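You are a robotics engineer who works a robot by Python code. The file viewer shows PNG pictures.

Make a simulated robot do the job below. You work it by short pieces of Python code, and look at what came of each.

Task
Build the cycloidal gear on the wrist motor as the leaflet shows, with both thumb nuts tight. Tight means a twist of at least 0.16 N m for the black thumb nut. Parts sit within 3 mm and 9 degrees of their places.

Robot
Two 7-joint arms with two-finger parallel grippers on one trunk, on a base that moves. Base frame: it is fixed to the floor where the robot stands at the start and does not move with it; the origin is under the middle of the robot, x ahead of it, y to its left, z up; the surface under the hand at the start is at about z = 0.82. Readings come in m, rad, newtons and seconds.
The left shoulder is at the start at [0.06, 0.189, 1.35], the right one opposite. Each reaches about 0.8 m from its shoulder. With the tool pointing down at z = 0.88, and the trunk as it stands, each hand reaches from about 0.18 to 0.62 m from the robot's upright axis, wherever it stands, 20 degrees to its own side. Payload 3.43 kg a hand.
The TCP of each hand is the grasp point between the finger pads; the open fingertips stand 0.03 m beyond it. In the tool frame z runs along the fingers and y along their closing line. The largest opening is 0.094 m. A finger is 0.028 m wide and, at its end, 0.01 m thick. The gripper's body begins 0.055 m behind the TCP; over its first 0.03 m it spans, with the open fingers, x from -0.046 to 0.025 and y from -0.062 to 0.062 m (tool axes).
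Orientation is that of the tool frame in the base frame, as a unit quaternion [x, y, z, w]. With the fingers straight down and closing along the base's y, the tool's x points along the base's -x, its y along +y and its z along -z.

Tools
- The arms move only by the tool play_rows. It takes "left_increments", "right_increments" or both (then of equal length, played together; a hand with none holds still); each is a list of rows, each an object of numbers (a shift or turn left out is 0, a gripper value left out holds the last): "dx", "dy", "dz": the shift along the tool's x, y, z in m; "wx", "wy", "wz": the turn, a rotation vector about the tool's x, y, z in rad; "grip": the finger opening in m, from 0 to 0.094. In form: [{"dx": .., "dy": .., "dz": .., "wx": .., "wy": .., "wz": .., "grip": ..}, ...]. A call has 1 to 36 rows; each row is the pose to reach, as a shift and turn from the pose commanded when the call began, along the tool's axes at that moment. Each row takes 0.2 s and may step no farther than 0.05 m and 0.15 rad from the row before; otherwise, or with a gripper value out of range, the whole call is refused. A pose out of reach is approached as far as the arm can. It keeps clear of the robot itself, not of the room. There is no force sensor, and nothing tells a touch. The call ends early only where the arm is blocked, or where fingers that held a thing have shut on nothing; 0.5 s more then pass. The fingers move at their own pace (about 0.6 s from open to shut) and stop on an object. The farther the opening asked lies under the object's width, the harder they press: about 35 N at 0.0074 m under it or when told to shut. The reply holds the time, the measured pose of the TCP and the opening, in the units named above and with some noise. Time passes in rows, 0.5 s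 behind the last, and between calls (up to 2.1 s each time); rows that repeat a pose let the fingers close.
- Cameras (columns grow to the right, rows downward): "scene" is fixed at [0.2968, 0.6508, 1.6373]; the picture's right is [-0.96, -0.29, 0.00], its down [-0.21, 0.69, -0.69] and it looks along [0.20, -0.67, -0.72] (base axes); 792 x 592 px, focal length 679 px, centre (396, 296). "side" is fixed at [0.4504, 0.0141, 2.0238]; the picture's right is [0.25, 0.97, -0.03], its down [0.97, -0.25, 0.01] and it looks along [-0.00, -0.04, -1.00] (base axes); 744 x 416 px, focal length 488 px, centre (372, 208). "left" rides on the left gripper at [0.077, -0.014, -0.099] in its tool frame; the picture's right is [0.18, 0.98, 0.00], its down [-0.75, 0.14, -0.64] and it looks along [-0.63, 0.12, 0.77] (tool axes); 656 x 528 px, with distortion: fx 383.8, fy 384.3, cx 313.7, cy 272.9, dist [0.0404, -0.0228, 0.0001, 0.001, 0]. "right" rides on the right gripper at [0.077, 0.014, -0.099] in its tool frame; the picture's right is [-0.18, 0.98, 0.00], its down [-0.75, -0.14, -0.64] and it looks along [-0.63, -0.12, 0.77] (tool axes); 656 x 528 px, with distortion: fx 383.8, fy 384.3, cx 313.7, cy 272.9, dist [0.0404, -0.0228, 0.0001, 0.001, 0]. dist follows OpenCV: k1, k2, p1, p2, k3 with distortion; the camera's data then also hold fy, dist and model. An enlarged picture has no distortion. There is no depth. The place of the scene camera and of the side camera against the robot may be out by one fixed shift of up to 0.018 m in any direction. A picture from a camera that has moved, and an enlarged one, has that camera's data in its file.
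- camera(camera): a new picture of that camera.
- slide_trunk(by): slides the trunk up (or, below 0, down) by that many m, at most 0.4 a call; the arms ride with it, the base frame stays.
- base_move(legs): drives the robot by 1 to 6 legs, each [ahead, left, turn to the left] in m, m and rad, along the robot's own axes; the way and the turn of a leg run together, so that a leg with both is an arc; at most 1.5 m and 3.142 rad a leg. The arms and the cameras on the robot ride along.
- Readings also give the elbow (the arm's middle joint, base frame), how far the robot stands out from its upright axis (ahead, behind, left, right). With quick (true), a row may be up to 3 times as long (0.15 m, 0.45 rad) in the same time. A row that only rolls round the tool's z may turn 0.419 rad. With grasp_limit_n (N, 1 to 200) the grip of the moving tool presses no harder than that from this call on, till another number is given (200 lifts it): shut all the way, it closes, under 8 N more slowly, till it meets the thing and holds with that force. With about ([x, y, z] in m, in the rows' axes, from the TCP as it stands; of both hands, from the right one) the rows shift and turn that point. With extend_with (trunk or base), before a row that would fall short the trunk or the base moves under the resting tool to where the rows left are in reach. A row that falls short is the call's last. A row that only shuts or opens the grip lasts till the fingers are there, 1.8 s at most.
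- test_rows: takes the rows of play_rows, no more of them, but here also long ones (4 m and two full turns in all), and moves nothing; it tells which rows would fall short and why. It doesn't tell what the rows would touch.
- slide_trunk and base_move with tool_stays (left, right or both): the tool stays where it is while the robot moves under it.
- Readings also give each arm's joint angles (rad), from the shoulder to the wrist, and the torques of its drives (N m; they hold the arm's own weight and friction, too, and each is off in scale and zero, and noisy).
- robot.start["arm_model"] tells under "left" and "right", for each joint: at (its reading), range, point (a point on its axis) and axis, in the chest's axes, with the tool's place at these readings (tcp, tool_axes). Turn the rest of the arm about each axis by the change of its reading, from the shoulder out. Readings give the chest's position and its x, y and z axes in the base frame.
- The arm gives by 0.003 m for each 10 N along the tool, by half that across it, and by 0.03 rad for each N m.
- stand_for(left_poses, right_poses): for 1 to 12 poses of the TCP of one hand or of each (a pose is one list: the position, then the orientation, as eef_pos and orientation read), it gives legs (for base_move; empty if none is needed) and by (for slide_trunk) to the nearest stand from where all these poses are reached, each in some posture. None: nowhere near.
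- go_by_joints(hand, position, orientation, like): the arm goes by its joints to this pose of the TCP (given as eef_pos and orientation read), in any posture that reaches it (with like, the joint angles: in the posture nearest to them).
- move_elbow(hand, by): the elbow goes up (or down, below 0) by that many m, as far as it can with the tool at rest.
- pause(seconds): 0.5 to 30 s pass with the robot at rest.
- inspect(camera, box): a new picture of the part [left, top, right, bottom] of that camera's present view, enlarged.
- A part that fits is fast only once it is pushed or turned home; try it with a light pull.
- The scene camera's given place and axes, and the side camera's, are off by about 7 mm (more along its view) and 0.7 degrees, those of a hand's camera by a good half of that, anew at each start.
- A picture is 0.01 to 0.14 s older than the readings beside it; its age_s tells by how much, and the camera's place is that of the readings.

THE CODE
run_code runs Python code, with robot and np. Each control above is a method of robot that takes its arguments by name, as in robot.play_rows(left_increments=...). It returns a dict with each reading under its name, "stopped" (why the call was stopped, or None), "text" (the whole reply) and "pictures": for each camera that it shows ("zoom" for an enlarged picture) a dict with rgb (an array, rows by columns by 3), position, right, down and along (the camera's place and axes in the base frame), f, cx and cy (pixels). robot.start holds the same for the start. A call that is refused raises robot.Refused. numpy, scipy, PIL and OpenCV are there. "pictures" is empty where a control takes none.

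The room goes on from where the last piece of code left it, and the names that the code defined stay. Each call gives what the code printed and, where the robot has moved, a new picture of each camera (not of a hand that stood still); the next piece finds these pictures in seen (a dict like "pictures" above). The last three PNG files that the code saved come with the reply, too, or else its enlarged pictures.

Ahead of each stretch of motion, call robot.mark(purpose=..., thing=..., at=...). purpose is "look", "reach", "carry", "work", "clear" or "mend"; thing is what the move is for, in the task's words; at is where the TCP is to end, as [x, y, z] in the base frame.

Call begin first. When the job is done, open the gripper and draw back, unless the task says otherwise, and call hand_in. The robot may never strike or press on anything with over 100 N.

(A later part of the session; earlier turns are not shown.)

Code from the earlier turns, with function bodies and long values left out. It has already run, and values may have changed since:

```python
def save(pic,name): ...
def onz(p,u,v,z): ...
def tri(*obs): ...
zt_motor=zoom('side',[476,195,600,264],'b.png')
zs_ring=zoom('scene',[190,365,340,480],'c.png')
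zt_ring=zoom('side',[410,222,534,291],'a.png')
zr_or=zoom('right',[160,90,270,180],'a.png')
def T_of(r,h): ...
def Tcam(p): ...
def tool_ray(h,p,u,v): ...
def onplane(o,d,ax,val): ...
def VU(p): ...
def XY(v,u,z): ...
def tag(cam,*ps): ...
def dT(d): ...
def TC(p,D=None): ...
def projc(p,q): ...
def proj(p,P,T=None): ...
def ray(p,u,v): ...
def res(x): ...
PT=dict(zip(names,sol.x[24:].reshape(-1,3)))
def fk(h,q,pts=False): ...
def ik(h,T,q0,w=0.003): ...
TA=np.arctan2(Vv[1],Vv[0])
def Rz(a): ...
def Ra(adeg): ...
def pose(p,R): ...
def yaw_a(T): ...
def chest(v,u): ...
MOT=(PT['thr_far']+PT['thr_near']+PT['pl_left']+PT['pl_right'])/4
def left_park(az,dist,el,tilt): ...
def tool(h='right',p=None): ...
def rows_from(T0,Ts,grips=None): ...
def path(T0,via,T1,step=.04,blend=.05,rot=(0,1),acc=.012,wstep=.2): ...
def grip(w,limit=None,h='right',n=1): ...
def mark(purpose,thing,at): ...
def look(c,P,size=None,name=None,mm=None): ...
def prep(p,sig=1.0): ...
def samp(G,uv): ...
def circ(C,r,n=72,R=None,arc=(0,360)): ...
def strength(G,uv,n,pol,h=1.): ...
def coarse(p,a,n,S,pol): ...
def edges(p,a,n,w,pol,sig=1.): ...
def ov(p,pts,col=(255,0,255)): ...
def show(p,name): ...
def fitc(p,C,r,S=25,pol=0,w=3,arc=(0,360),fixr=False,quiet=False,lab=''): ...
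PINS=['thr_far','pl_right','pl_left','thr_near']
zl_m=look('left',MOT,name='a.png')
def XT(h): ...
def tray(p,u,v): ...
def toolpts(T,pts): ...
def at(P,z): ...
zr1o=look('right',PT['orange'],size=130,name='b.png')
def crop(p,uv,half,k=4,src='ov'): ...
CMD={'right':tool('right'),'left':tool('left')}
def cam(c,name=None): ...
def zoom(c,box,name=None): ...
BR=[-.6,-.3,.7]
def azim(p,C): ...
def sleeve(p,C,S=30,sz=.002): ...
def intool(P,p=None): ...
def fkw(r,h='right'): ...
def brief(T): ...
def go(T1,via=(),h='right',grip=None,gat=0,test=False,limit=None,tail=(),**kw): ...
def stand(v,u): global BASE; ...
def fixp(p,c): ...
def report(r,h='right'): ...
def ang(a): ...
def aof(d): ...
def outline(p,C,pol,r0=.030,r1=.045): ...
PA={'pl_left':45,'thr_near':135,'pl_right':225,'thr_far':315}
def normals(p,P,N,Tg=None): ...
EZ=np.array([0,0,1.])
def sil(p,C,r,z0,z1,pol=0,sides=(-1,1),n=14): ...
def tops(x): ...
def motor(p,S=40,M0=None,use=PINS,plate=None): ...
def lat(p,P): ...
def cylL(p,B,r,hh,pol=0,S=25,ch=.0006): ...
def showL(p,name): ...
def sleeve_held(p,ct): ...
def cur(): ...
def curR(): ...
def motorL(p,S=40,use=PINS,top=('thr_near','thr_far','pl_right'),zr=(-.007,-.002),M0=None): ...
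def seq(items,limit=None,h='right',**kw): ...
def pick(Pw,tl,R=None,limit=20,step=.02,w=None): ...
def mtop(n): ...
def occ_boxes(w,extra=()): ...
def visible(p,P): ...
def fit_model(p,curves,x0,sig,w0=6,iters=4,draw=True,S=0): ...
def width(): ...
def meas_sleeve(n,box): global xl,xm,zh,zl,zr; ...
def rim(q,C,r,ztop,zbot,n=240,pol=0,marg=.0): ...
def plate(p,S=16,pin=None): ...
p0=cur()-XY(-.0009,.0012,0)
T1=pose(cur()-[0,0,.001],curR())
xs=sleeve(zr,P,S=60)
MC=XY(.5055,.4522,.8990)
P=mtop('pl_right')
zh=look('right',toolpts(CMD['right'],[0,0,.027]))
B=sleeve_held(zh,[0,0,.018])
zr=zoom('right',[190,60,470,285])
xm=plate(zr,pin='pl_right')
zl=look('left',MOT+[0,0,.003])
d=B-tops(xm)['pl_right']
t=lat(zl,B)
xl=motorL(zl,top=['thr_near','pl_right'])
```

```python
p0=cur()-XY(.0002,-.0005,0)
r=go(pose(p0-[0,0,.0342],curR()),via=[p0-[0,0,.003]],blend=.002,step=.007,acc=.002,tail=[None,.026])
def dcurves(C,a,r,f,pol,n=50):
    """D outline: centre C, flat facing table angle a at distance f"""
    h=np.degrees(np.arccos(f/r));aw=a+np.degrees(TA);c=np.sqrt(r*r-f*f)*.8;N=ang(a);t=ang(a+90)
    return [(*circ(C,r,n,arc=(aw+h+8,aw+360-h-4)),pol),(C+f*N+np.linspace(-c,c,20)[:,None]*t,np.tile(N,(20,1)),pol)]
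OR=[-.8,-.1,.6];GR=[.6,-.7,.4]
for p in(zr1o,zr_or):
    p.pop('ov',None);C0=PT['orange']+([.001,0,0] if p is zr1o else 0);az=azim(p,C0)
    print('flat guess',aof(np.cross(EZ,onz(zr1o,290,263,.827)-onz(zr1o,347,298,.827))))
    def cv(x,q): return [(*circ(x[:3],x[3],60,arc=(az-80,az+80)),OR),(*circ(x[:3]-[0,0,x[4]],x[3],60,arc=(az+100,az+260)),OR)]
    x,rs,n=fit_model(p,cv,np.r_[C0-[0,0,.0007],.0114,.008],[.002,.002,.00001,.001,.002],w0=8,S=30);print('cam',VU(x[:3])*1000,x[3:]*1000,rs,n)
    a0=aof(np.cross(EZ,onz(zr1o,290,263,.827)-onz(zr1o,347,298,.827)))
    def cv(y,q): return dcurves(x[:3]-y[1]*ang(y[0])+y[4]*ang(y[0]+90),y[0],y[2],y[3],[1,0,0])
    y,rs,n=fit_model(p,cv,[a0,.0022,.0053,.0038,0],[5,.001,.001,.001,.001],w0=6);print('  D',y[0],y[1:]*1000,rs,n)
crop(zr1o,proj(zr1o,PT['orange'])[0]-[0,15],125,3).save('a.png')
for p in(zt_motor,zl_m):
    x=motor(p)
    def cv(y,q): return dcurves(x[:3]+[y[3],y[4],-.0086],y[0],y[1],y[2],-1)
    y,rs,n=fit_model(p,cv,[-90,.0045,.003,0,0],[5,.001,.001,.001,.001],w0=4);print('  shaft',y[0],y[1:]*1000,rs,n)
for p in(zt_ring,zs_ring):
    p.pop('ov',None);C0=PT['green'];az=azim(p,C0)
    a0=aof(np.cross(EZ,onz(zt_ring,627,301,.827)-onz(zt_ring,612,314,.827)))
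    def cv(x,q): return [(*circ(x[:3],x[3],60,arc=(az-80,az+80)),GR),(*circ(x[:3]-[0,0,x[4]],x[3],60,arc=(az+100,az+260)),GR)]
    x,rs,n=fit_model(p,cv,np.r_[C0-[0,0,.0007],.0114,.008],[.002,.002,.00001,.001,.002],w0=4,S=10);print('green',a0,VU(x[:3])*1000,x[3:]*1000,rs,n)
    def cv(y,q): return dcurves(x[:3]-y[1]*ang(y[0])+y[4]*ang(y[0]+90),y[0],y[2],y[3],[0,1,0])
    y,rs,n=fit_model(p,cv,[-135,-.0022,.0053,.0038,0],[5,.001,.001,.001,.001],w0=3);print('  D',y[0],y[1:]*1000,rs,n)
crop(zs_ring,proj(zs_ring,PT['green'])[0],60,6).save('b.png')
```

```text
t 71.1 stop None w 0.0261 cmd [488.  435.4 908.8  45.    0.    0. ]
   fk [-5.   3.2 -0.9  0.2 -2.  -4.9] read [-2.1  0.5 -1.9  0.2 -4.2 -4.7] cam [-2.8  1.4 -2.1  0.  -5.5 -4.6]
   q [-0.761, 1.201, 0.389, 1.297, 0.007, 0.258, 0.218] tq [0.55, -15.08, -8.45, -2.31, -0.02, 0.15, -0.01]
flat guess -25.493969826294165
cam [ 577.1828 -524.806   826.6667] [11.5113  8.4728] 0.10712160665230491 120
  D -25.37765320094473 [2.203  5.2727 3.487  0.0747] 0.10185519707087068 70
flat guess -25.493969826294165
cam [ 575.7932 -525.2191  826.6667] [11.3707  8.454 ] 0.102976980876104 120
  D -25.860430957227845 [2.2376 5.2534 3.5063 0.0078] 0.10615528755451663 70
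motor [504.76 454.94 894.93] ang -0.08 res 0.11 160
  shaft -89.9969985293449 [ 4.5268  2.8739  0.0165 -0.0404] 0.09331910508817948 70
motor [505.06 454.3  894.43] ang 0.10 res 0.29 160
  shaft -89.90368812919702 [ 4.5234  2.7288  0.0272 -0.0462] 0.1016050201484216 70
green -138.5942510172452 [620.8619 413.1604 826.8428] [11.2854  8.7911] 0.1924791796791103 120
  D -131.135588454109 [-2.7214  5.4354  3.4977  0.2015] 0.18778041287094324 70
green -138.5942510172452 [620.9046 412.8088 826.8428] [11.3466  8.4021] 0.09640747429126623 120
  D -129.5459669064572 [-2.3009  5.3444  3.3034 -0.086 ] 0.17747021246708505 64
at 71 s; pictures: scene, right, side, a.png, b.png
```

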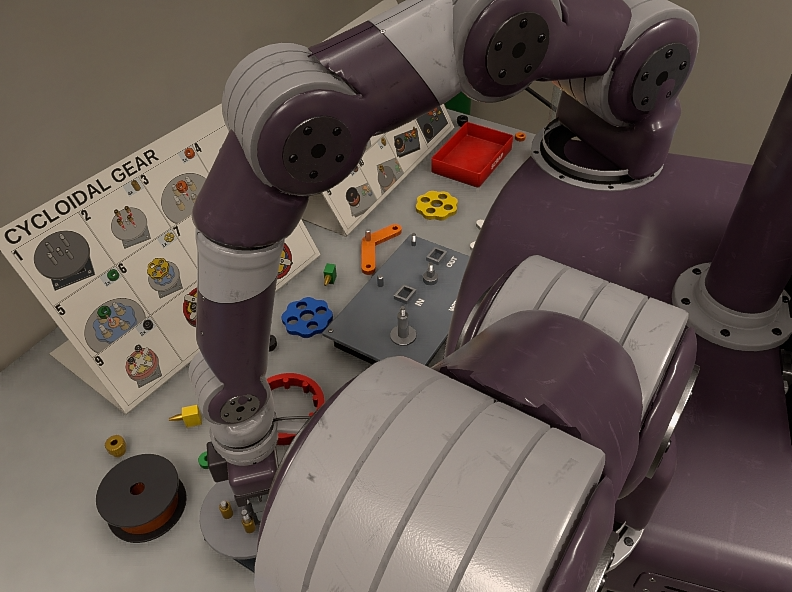

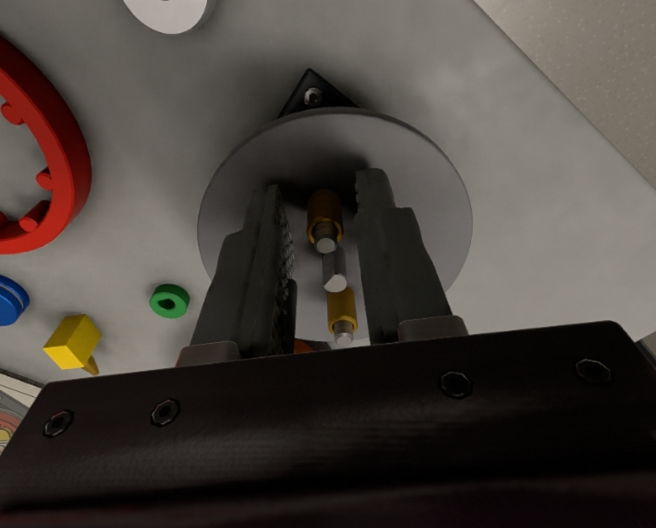

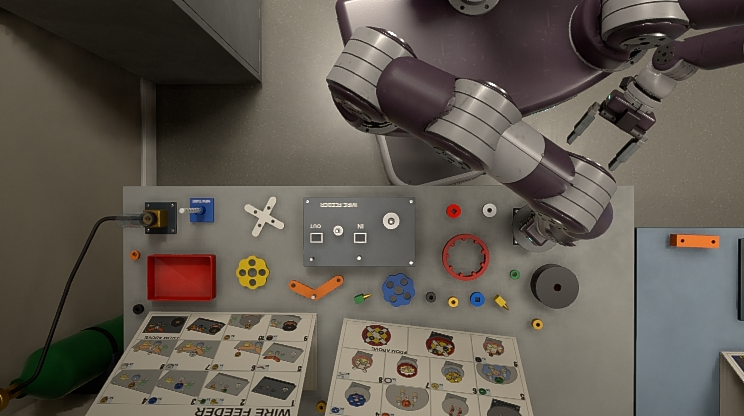

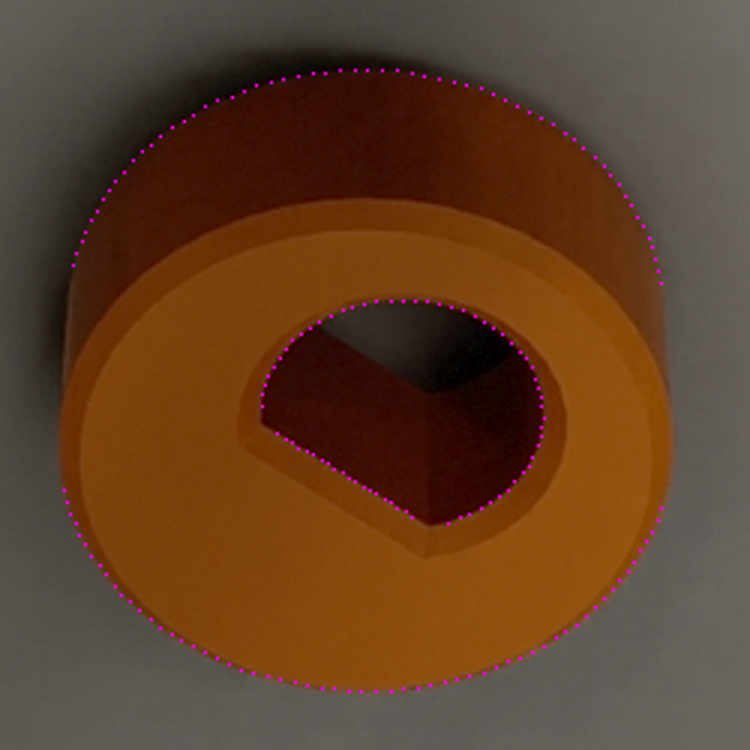

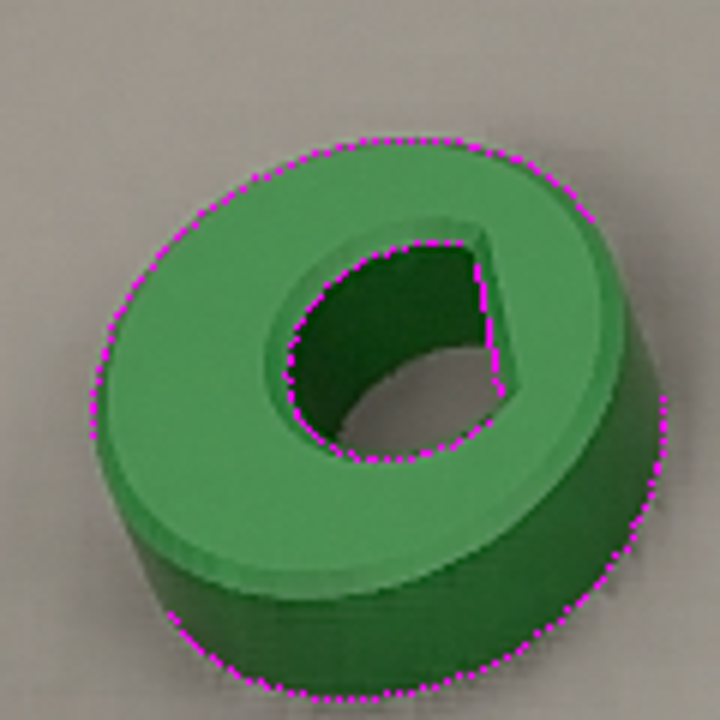

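```python
def clear(e,a,s,w=.0222,th=.0102,dy=0):
    C=XY(0,e,0);R=Ra(a);out=[]
    for n in PINS:
        q=(.0245*ang(PA[n])-C)@R+[s,dy,0]
        dx=max(abs(q[0])-.014,0);y=abs(q[1]);dyy=max(w/2-y,y-w/2-th,0);out.append(np.hypot(dx,dyy)-.004)
    return np.array(out)*1000
for nm,e in(('orange',-.0022),('green',.0022)):
    for s in(.010,.011,.012,.013,-.010,-.011,-.012,-.013):
        A=np.arange(-180,180,1.);c=np.array([clear(e,a,s).min() for a in A]);pk=[i for i in range(len(A)) if c[i]>-.3 and c[i]>=c[i-1] and c[i]>c[(i+1)%len(A)]]
        print(nm,s,[(A[i],np.round(clear(e,A[i],s),1).tolist()) for i in pk])
print(PINS)
```

```text
orange 0.01 [(np.float64(-152.0), [0.2, 1.9, 16.6, 0.1]), (np.float64(-28.0), [1.9, 0.2, 0.1, 16.6])]
orange 0.011 [(np.float64(-150.0), [0.5, 2.7, 18.0, 0.3]), (np.float64(-30.0), [2.7, 0.5, 0.3, 18.0])]
orange 0.012 [(np.float64(-148.0), [0.7, 3.5, 19.3, 0.4]), (np.float64(-32.0), [3.5, 0.7, 0.4, 19.3])]
orange 0.013 [(np.float64(-145.0), [0.6, 4.6, 20.9, 0.6]), (np.float64(-35.0), [4.6, 0.6, 0.6, 20.9])]
orange -0.01 [(np.float64(28.0), [0.2, 1.9, 16.6, 0.1]), (np.float64(152.0), [1.9, 0.2, 0.1, 16.6])]
orange -0.011 [(np.float64(30.0), [0.5, 2.7, 18.0, 0.3]), (np.float64(150.0), [2.7, 0.5, 0.3, 18.0])]
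orange -0.012 [(np.float64(32.0), [0.7, 3.5, 19.3, 0.4]), (np.float64(148.0), [3.5, 0.7, 0.4, 19.3])]
orange -0.013 [(np.float64(35.0), [0.6, 4.6, 20.9, 0.6]), (np.float64(145.0), [4.6, 0.6, 0.6, 20.9])]
green 0.01 [(np.float64(28.0), [0.1, 16.6, 1.9, 0.2]), (np.float64(152.0), [16.6, 0.1, 0.2, 1.9])]
green 0.011 [(np.float64(30.0), [0.3, 18.0, 2.7, 0.5]), (np.float64(150.0), [18.0, 0.3, 0.5, 2.7])]
green 0.012 [(np.float64(32.0), [0.4, 19.3, 3.5, 0.7]), (np.float64(148.0), [19.3, 0.4, 0.7, 3.5])]
green 0.013 [(np.float64(35.0), [0.6, 20.9, 4.6, 0.6]), (np.float64(145.0), [20.9, 0.6, 0.6, 4.6])]
green -0.01 [(np.float64(-152.0), [0.1, 16.6, 1.9, 0.2]), (np.float64(-28.0), [16.6, 0.1, 0.2, 1.9])]
green -0.011 [(np.float64(-150.0), [0.3, 18.0, 2.7, 0.5]), (np.float64(-30.0), [18.0, 0.3, 0.5, 2.7])]
green -0.012 [(np.float64(-148.0), [0.4, 19.3, 3.5, 0.7]), (np.float64(-32.0), [19.3, 0.4, 0.7, 3.5])]
green -0.013 [(np.float64(-145.0), [0.6, 20.9, 4.6, 0.6]), (np.float64(-35.0), [20.9, 0.6, 0.6, 4.6])]
['thr_far', 'pl_right', 'pl_left', 'thr_near']
at 71 s; pictures: none, as the robot has not moved
```

```python
aO=34.4;PO=XY(.5762,-.5250,.8283);tlO=np.array([.011,0,.0255])
pg=PO-Ra(aO)@tlO
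mark('reach','orange cam',pg)
r=go(pose(at(pg+XY(0,.258,0),1.05),aO),via=[at(cur(),1.02),XY(.59,.1,1.04)],blend=.05,rot=(.2,.9),grip=.034,gat=.4,step=.045)
zl=look('left',MOT-[0,0,.005]);showL(zl,'b.png')
r=stand(.167,0.0)
r=go(pose(at(pg,.89),aO),step=.035)
RC=.01145
def camfit(p,C0,a0,e,col,S=40,sz=.002,tilt=.0001,rc=None,quiet=False):
    az=azim(p,C0);hp=[1,0,0] if col is OR else [0,1,0]
    def cv(x,q): return [(*circ(x[:3]-[0,0,.0008],RC,60,arc=(az-80,az+80)),col),(*circ(x[:3]+[x[3],x[4],-.0092],RC,60,arc=(az+100,az+260)),col)]
    x,rs,n=fit_model(p,cv,np.r_[C0,0,0],[.002,.002,sz,tilt,tilt],w0=8,S=S)
    def cv(y,q): return dcurves(x[:3]-[0,0,.0008]-e*ang(y[0])+[y[1],y[2],0],y[0],.00525,.0035,hp)
    y,rs2,n2=fit_model(p,cv,[a0,0,0],[5,.0003,.0003],w0=9)
    H=x[:3]-e*ang(y[0])+[y[1]+x[3],y[2]+x[4],-.010]
    print('cam top',np.round(VU(x[:3])*1000,2),'lean',np.round(VU(np.r_[x[3:],0])*1000,2)[:2],'flat %.2f'%y[0],np.round(y[1:]*1000,2),'res %.2f %.2f'%(rs,rs2),n,n2,'tool',np.round(intool(x[:3],p)*1000,2))
    return x[:3],y[0],H
zr=look('right',PO-[0,0,.004]);Cc,af,_=camfit(zr,PO,-25.6,.0022,OR,S=70);show(zr,'a.png')
```

```text
t 76.7 stop None w 0.0344 cmd [ 585.3 -260.8 1050.    34.4    0.     0. ]
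   fk [-1.3  1.3 -0.5  0.5 -3.5 -3.1] read [-1.2 -0.2 -0.7  0.2 -5.5 -2.5] cam [ 0.7  1.3 -1.5  0.3 -4.5 -1.5]
   q [1.087, 0.953, 0.272, 1.326, -0.009, 0.592, -1.436] tq [0.15, -16.48, -9.2, -3.72, -0.03, 0.0, -0.03]
t 79.1 stop None w 0.0344 cmd [ 585.5 -523.5 1050.    34.6    0.     0. ]
   fk [-2.4 -1.7  0.3 -0.1 -1.3 -2.7] read [-2.1 -1.1 -1.3 -0.1 -3.6 -1.7] cam [-1.1 -1.7 -2.2 -0.1 -3.4 -0.5]
   q [1.089, 0.951, 0.272, 1.326, -0.007, 0.592, -1.436] tq [-0.18, -16.46, -9.45, -3.39, -0.01, 0.09, -0.06]
base [ 0.1587 -0.0467  0.005 ] [ 0.1653 -0.0063  0.    ]
t 81.0 stop None w 0.0344 cmd [ 585.3 -518.8  890.    34.4    0.     0. ]
   fk [-4.6  1.4 -0.5  0.1 -4.3 -1. ] read [-3.   0.7 -3.1  0.2 -5.5 -2.5] cam [-4.2 -1.1 -1.8  0.2 -4.3 -0.3]
   q [1.084, 1.422, 0.262, 0.981, -0.009, 0.48, -1.429] tq [0.13, -16.93, -8.66, -3.31, -0.08, 0.0, -0.05]
cam top [ 578.   -524.5   830.03] lean [0.04 0.02] flat -25.70 [0.01 0.05] res 0.15 0.18 120 70 tool [ 9.   -0.69 60.01]
at 81 s; pictures: scene, right, left, side, b.png, a.png
```

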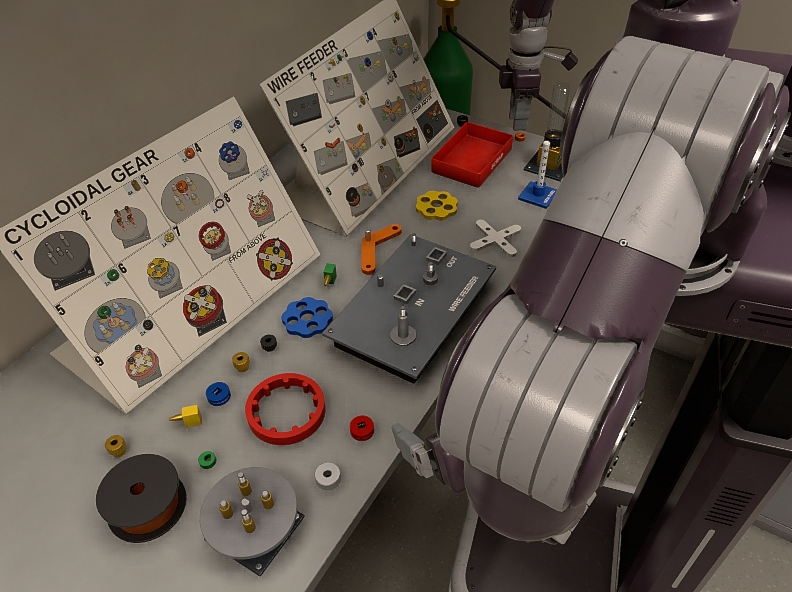

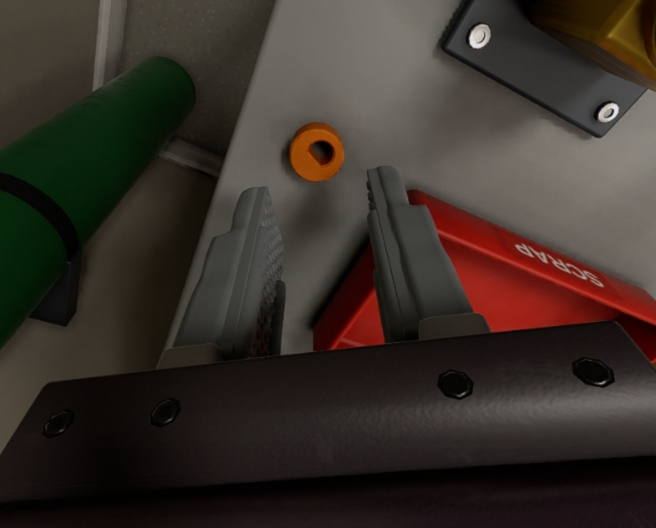

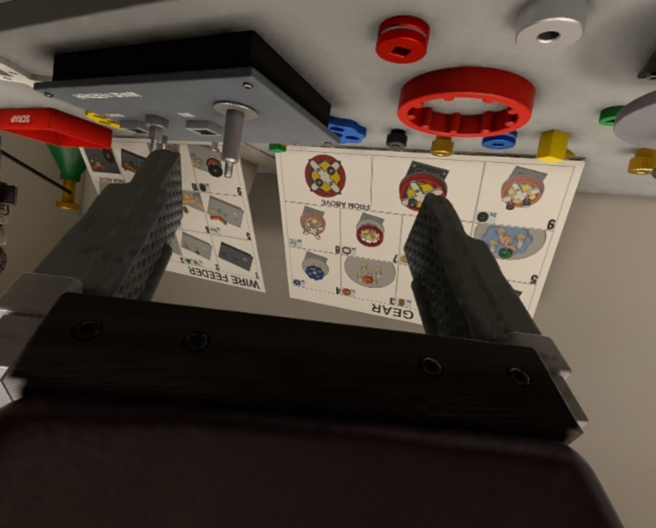

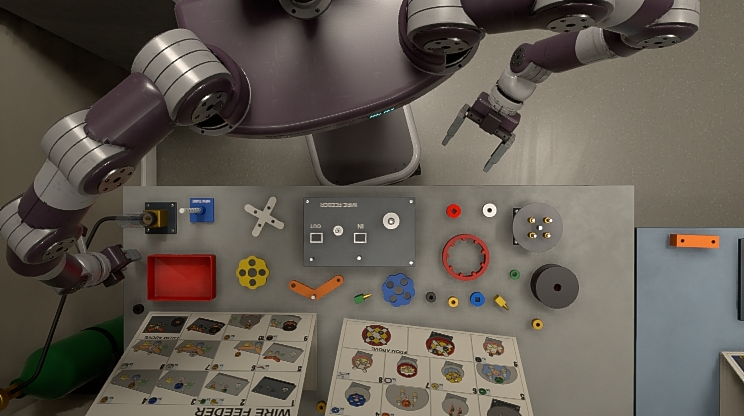

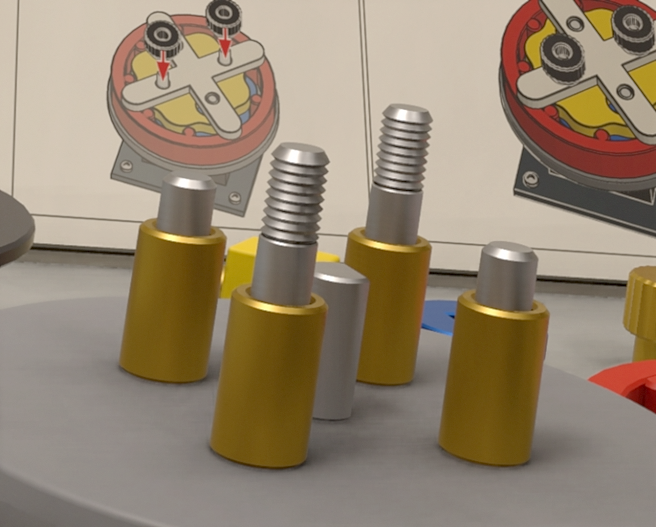

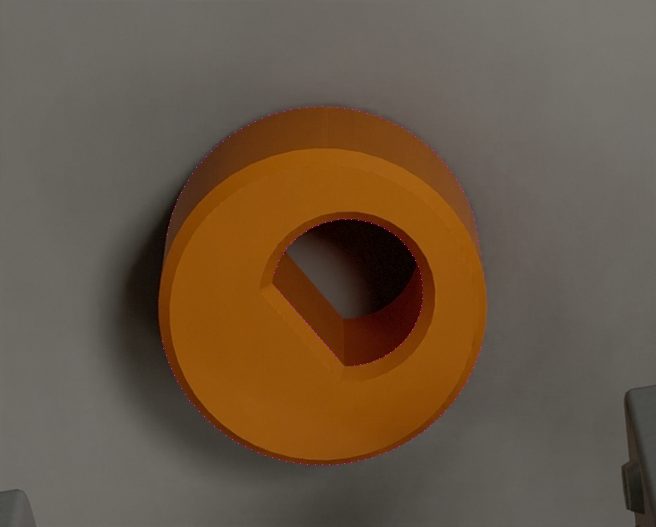

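```python
def descend(Pw,tl,R=None,step=.02,w=None):
    R=curR() if R is None else R
    p=Pw-R@np.array(tl);c=cur()
    return go(pose(p,R),via=[at(p,c[2]-.4*(c[2]-p[2]))],blend=.01,step=step,acc=.005,rot=(0,.5),grip=w)
r=descend(Cc,[.011,0,.0252],w=.031)
zr=look('right',Cc-[0,0,.004],size=130);Cc2,af,_=camfit(zr,Cc,af,.0022,OR);show(zr,'a.png')
```

```text
t 82.5 stop None w 0.031 cmd [ 587.1 -518.3  855.2   34.4    0.     0. ]
   fk [-4.4  2.   0.2  0.3 -5.4 -0.7] read [-2.7 -1.2 -1.9  0.2 -5.5 -2.5] cam [-2.2  0.6 -2.1  0.2 -6.9 -1.3]
   q [1.079, 1.564, 0.22, 0.859, -0.01, 0.503, -1.426] tq [0.27, -17.22, -8.85, -3.54, -0.01, 0.04, -0.08]
cam top [ 578.12 -525.17  828.99] lean [0.02 0.24] flat -25.39 [0.15 0.3 ] res 0.38 0.20 107 70 tool [11.13 -0.64 26.3 ]
at 82 s; pictures: scene, right, side, a.png
```

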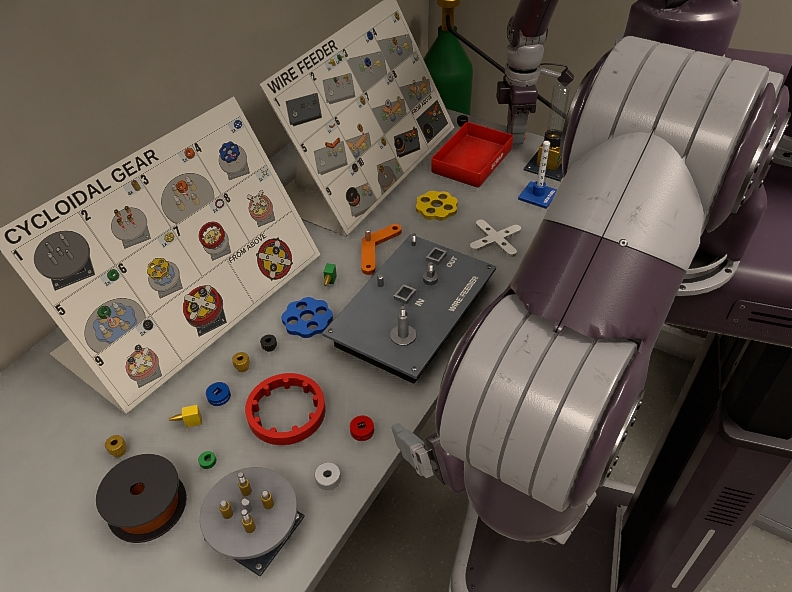

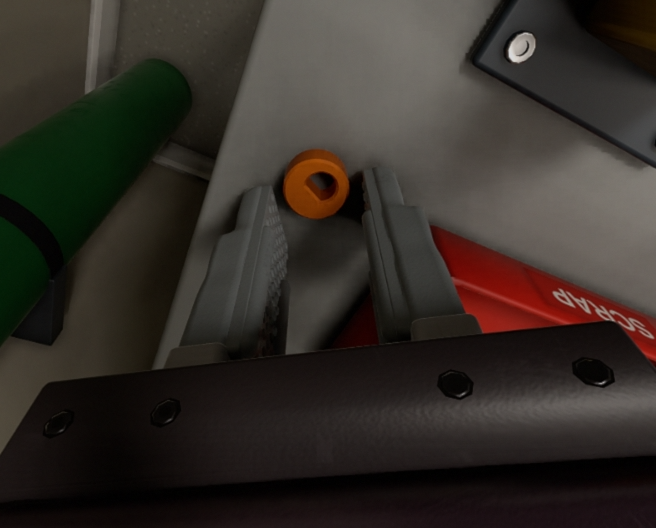

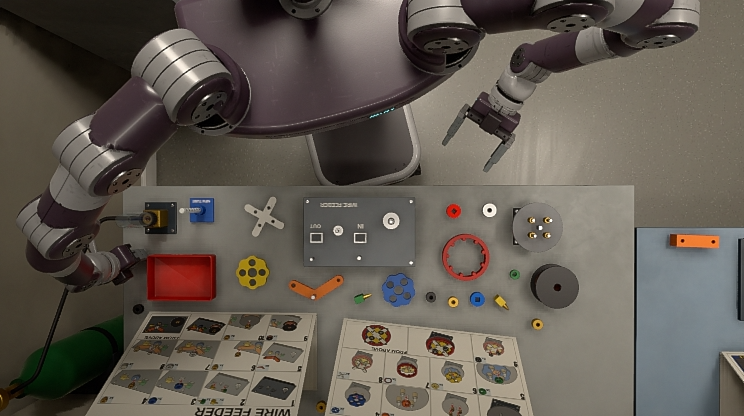

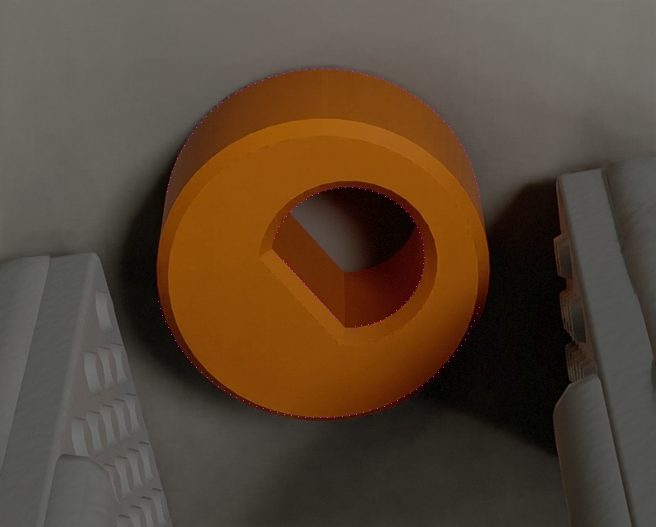

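```python
def camfit(p,C0,a0,e,col,S=40,sz=.002,tilt=.0001):
    az=azim(p,C0);hp=[1,0,0] if col is OR else [0,1,0];pol=[col]
    def cv(x,q): return [(*circ(x[:3]-[0,0,.0008],RC,60,arc=(az-85,az+85)),pol[0]),(*circ(x[:3]+[x[3],x[4],-.0092],RC,60,arc=(az+100,az+260)),pol[0])]
    x,rs,n=fit_model(p,cv,np.r_[C0,0,0],[.002,.002,sz,tilt,tilt],w0=8,S=S,draw=False,iters=2)
    pol[0]=0;x,rs,n=fit_model(p,cv,np.r_[x[:3],0,0],[.002,.002,sz,tilt,tilt],w0=6)
    def cv(y,q): return dcurves(x[:3]-[0,0,.0008]-e*ang(y[0])+[y[1],y[2],0],y[0],.00525,.0035,hp)
    y,rs2,n2=fit_model(p,cv,[a0,0,0],[5,.0003,.0003],w0=9)
    H=x[:3]-e*ang(y[0])+[y[1]+x[3],y[2]+x[4],-.010]
    print('cam top',np.round(VU(x[:3])*1000,2),'lean',np.round(VU(np.r_[x[3:],0])*1000,2)[:2],'flat %.2f'%y[0],np.round(y[1:]*1000,2),'res %.2f %.2f'%(rs,rs2),n,n2,'tool',np.round(intool(x[:3],p)*1000,2))
    return x[:3],y[0],H
Cc2,af,_=camfit(zr,Cc,af,.0022,OR)
tl=intool(Cc2,zr);dz=tl[2]-.0252
T1=pose(cur()-[0,0,dz],curR())
r=seq([(T1,None),(T1,0)],limit=14)
zr=look('right',Cc-[0,0,.004],size=130);zr['occ']=occ_boxes(width()+.001);Cc2,af,_=camfit(zr,Cc2,af,.0022,OR);show(zr,'a.png')
```

```text
cam top [ 578.11 -525.12  828.91] lean [0.06 0.18] flat -25.37 [0.18 0.26] res 0.38 0.29 101 70 tool [11.11 -0.6  26.38]
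t 83.8 stop None w 0.0219 cmd [ 587.1 -518.3  854.    34.4    0.     0. ]
   fk [-4.2  0.9  0.5 -0.1 -4.6 -3.1] read [-2.6 -0.6 -1.5  0.  -7.3 -3.3] cam [-0.7 -1.  -0.9 -0.2 -5.2 -2. ]
   q [1.08, 1.573, 0.215, 0.85, -0.012, 0.506, -1.419] tq [0.7, -16.68, -8.47, -3.48, 0.02, -0.1, -0.1]
cam top [ 578.47 -524.49  828.56] lean [-0.01  0.22] flat -25.80 [0.13 0.35] res 0.45 0.32 84 70 tool [10.46 -0.3  25.55]
at 84 s; pictures: scene, right, side, a.png
```

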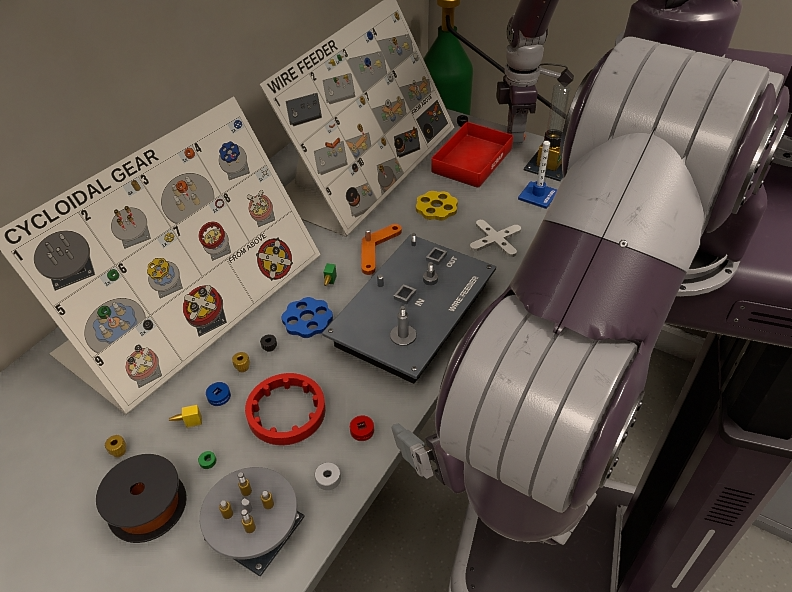

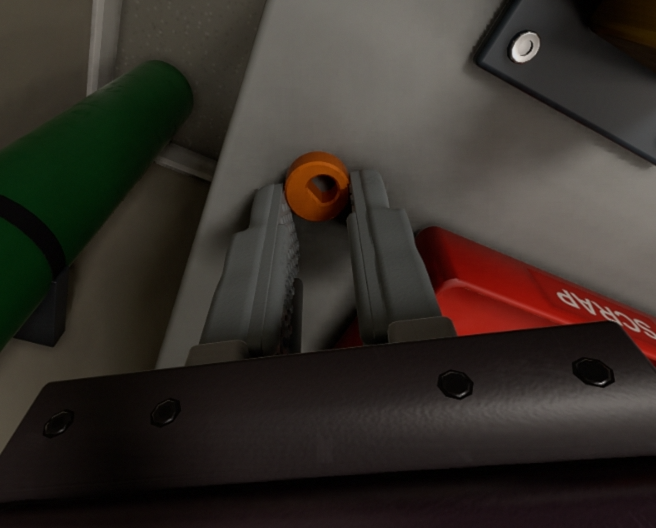

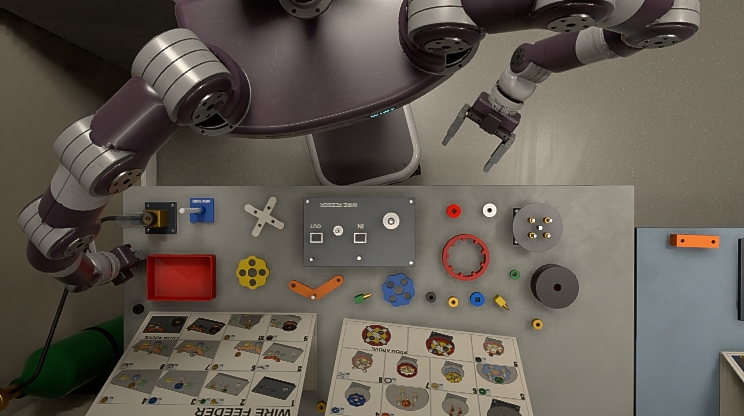

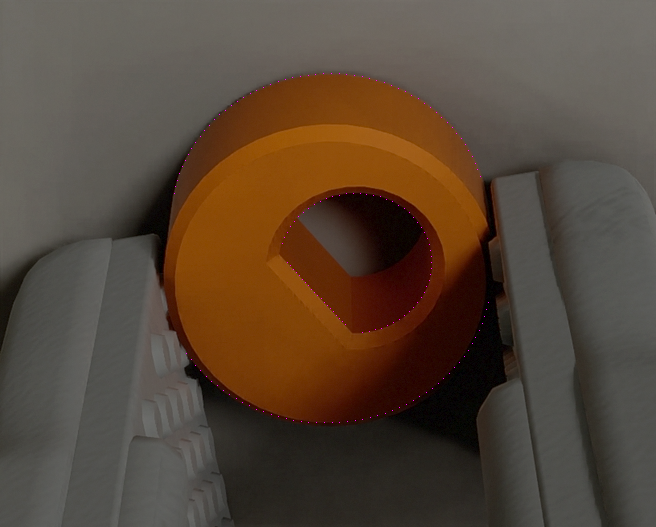

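```python
tlO=intool(Cc2,zr);aM=-29.9
pm=MC+XY(0,-.0022,0)-Ra(aM)@tlO
mark('carry','orange cam',at(pm,.923))
r=go(pose(XY(.575,-.25,1.04),10),via=[at(cur(),1.07)],blend=.05,rot=(.4,1),step=.04)
assert width()>.02
r=stand(.167,.262)
r=go(pose(at(pm,.945),aM),via=[at(pm,1.0)],blend=.04,rot=(0,.8))
def meas_cam(tl,e,col,aF=-90):
    global zr,zh,zl,xm,xl,Cc,af,H
    C0=toolpts(CMD['right'],tl)
    zh=look('right',C0-[0,0,.004],size=120);zh['occ']=occ_boxes(width()+.0015);Cc,af,H=camfit(zh,C0,aF,e,col,tilt=.0005)
    zr=zoom('right',[170,45,470,286]);zr['occ']=occ_boxes(width());zr['cyl']=[(Cc,.0118,Cc[2]-.010,Cc[2])];xm=motor(zr,M0=MC,S=24)
    d=H-(xm[:3]-[0,0,.0086]);zl=look('left',MOT+[0,0,.003]);t=lat(zl,H);print('hole offset VU',np.round(VU(d)*1000,2),'flat err %.2f'%(af+90-xm[3]))
    xl=motorL(zl);cb=xl[:3]+(Cc-xm[:3])-[0,0,.010];zl['cyl']=[(tops(xl)[n],.0043,.8,tops(xl)[n][2]) for n in('thr_near','pl_right')];b=cylL(zl,cb,RC,.005,col,ch=.0008)
    print('pins in tool',{n:np.round(intool(q,zr)*1000,2).tolist() for n,q in tops(xm).items()})
    show(zr,'a.png');showL(zl,'b.png');show(zh,'c.png');return d
d=meas_cam(tlO,.0022,OR)
```

```text
t 87.8 stop None w 0.0219 cmd [ 575. -250. 1040.   10.    0.    0.]
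   fk [-4.7  0.3 -0.3 -0.2 -4.2 -0.6] read [-2.3 -1.4 -1.8  0.  -4.3  1.1] cam [-3.7  1.  -1.7  0.  -4.9  0.9]
   q [0.503, 0.571, 0.609, 1.843, -0.003, 0.124, -0.422] tq [-0.08, -11.14, -7.19, -1.97, -0.15, 0.12, 0.05]
t 90.2 stop None w 0.0219 cmd [ 577.2   19.8 1040.     9.9    0.     0. ]
   fk [-1.6  1.6 -0.2  0.1 -2.4 -2.8] read [-1.  -0.1 -1.4  0.1 -3.9 -0.8] cam [-0.6  1.3 -0.3  0.  -5.2 -1.8]
   q [0.501, 0.571, 0.609, 1.841, -0.009, 0.124, -0.417] tq [0.21, -11.23, -7.15, -1.89, -0.04, 0.06, -0.03]
base [0.2274 0.2146 0.004 ] [0.1678 0.2639 0.    ]
t 94.0 stop None w 0.0219 cmd [514.7 445.  945.  -29.9   0.    0. ]
   fk [-3.3  1.3 -1.3  0.2 -2.9 -1.9] read [-1.4  0.1 -1.8  0.2 -4.2 -1.4] cam [-0.8  1.7 -1.7  0.1 -4.9 -1. ]
   q [-0.717, 1.368, -0.154, 1.662, 0.016, 0.267, 1.47] tq [0.88, -15.82, -8.13, -2.66, -0.07, 0.08, 0.01]
cam top [505.43 450.22 920.2 ] lean [-0. -0.] flat -89.93 [0.04 0.05] res 0.18 0.15 112 70 tool [10.56 -0.04 24.83]
motor [504.54 453.52 898.27] ang -0.09 res 0.21 151
hole offset VU [ 0.92 -1.04 20.53] flat err 0.16
motorL [500.36 451.69 892.57] ang -0.11 res 0.57 156
cylL lateral -2.36 up -3.78 res 0.62 13 lat dir [ 0.4991  0.8666 -0.    ]
pins in tool {'thr_far': [-10.68, -4.07, 34.91], 'pl_right': [19.4, -21.18, 46.85], 'pl_left': [6.44, 26.07, 46.66], 'thr_near': [36.58, 8.89, 35.0]}
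at 94 s; pictures: scene, right, left, side, a.png, b.png, c.png
```

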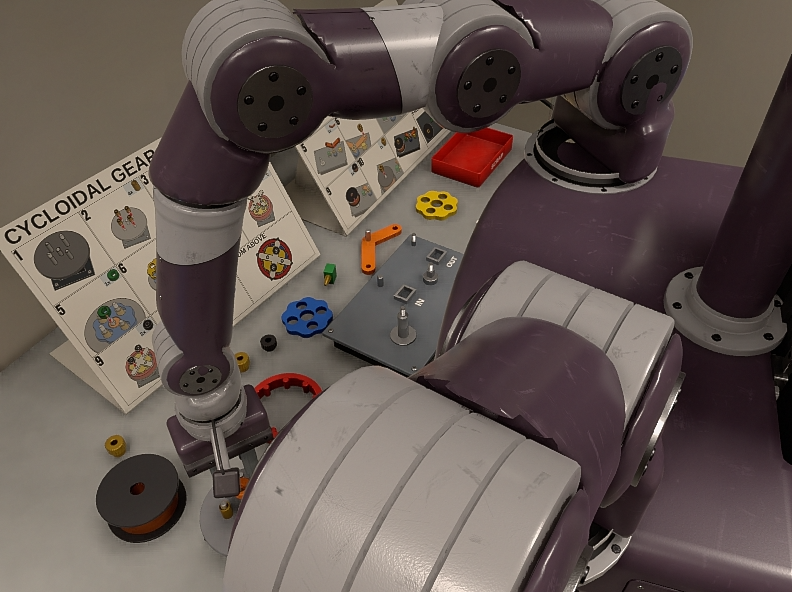

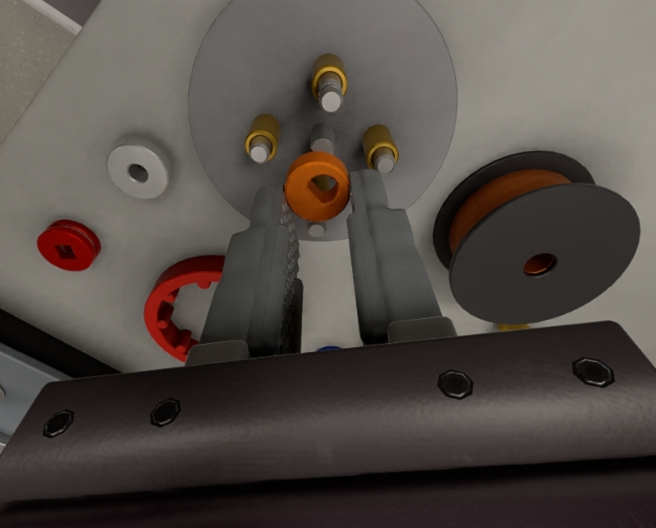

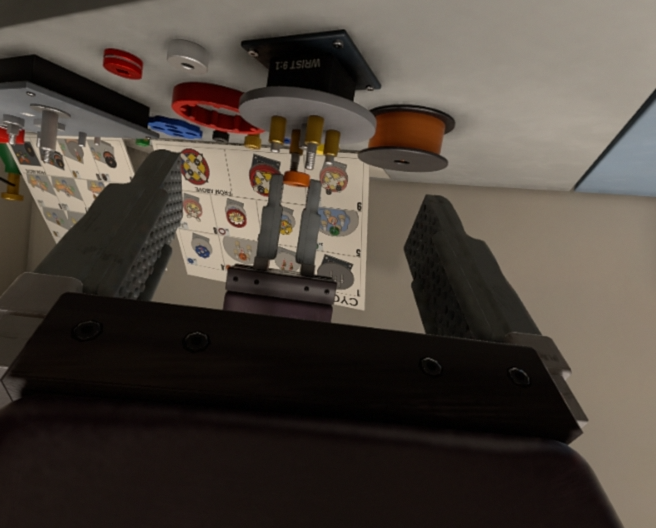

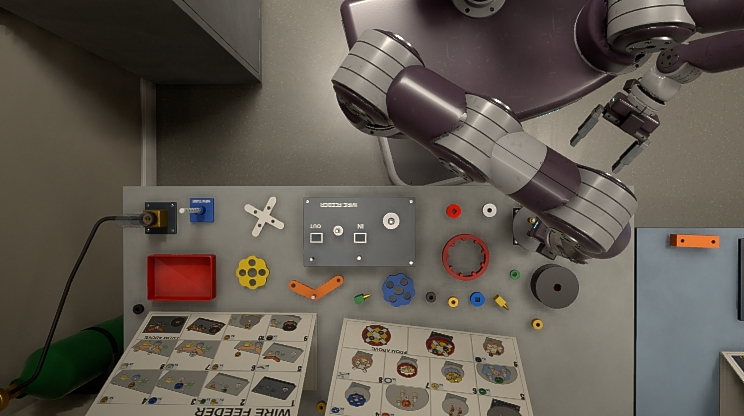

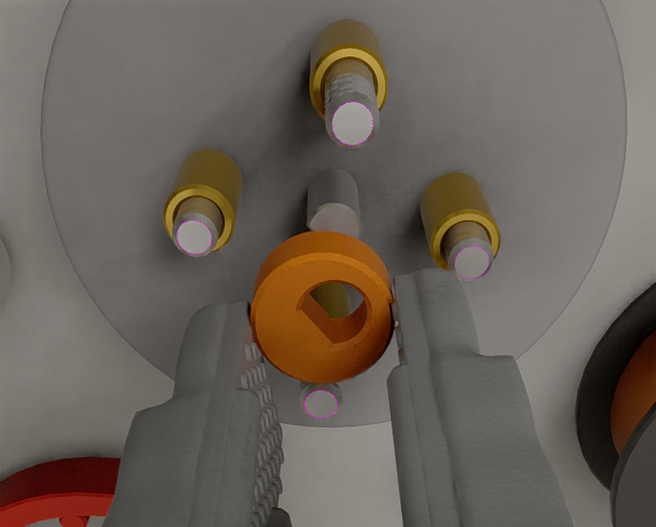

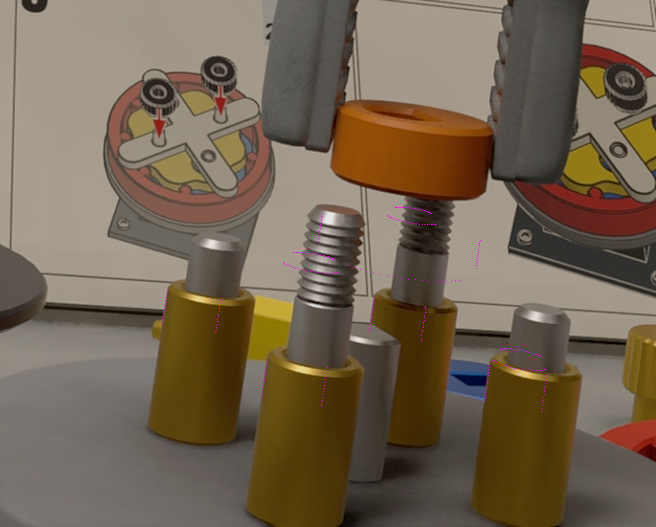

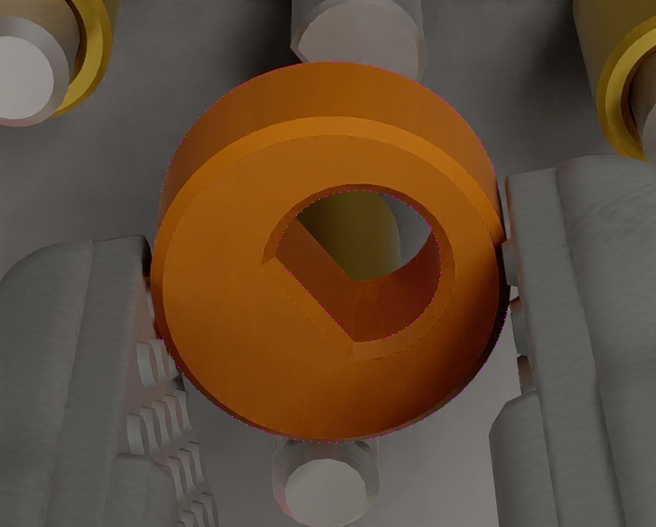

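```python
def setML(p,uv,n='thr_near'):
    global ML
    o,dd=ray(p,656-uv[0],528-uv[1]);c=tops(np.r_[MC,0])[n];ML=MC+(o+dd*np.linalg.norm(c-o)-c)
setML(zl,(336,211))
def motorL(p,S=20,use=PINS,top=('thr_near','thr_far','pl_right','pl_left'),zr=(-.006,-.002)):
    global ML
    def cv(x,q):
        t=tops(x);az=azim(q,x[:3]);c=[]
        for n in use: c+=sil(q,t[n],.004,x[2]+zr[0],x[2]+zr[1])
        for n in top: c+=[(*circ(t[n],.003,24,arc=(az-70,az+70)),0),(*circ(t[n]-[0,0,.0015],.004,24,arc=(az+110,az+250)),0)]
        return c
    x,rs,n=fit_model(p,cv,np.r_[ML,0],[.002,.002,.002,.3],w0=3,S=S);print('motorL',np.round(VU(x[:3])*1000,2),'ang %.2f res %.2f'%(x[3],rs),n);return x
zl.pop('ov');zl.pop('cyl');xl=motorL(zl,top=('thr_near','pl_right','pl_left'));ML=xl[:3].copy();b=cylL(zl,xl[:3]+(Cc-xm[:3])-[0,0,.010],RC,.005,OR,ch=.0008)
def adjust(Pw,d,da=0,dz=0,step=.006,acc=.002,frac=.5,**kw):
    """move held point Pw by -d (xy), turn by da deg about it, go down dz"""
    Rr=Rz(np.radians(da));p=Pw+Rr@(cur()-Pw)-[d[0],d[1],0]
    return go(pose(p-[0,0,dz],Rr@curR()),via=[p-[0,0,max(1e-4,dz*frac)]],blend=.002,step=step,acc=acc,rot=(0,.5),**kw)
tlO=intool(Cc,zh)
r=adjust(H,d,-.8,.0155)
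d=meas_cam(tlO,.0022,OR)
```

```text
motorL [500.21 449.06 899.11] ang -0.14 res 0.27 210
cylL lateral -0.21 up 1.02 res 0.32 44 lat dir [ 0.5051  0.8631 -0.    ]
t 95.4 stop None w 0.0219 cmd [513.7 446.  929.5 -30.7   0.    0. ]
   fk [-2.1  1.7 -1.2 -0.1 -3.6 -3.7] read [-0.3  0.9 -2.4  0.  -6.8 -5.1] cam [ 0.5  0.4 -1.7  0.  -7.1 -3.3]
   q [-0.719, 1.414, -0.15, 1.614, 0.014, 0.267, 1.492] tq [-0.03, -15.85, -8.33, -2.78, -0.06, 0.09, -0.11]
cam top [504.44 451.26 904.76] lean [-0.02 -0.  ] flat -90.92 [0.05 0.06] res 0.19 0.12 110 68 tool [10.59 -0.04 24.77]
motor [504.02 454.47 898.06] ang -0.08 res 0.20 132
hole offset VU [ 0.46 -0.95  5.3 ] flat err -0.84
motorL [499.8  449.47 899.23] ang -0.11 res 0.50 241
cylL lateral 0.69 up 0.82 res 0.18 27 lat dir [ 0.5051  0.8631 -0.    ]
pins in tool {'thr_far': [-11.13, -3.58, 19.63], 'pl_right': [18.63, -21.19, 31.62], 'pl_left': [6.52, 26.28, 31.31], 'thr_near': [36.35, 8.53, 19.69]}
at 95 s; pictures: scene, right, side, a.png, b.png, c.png
```

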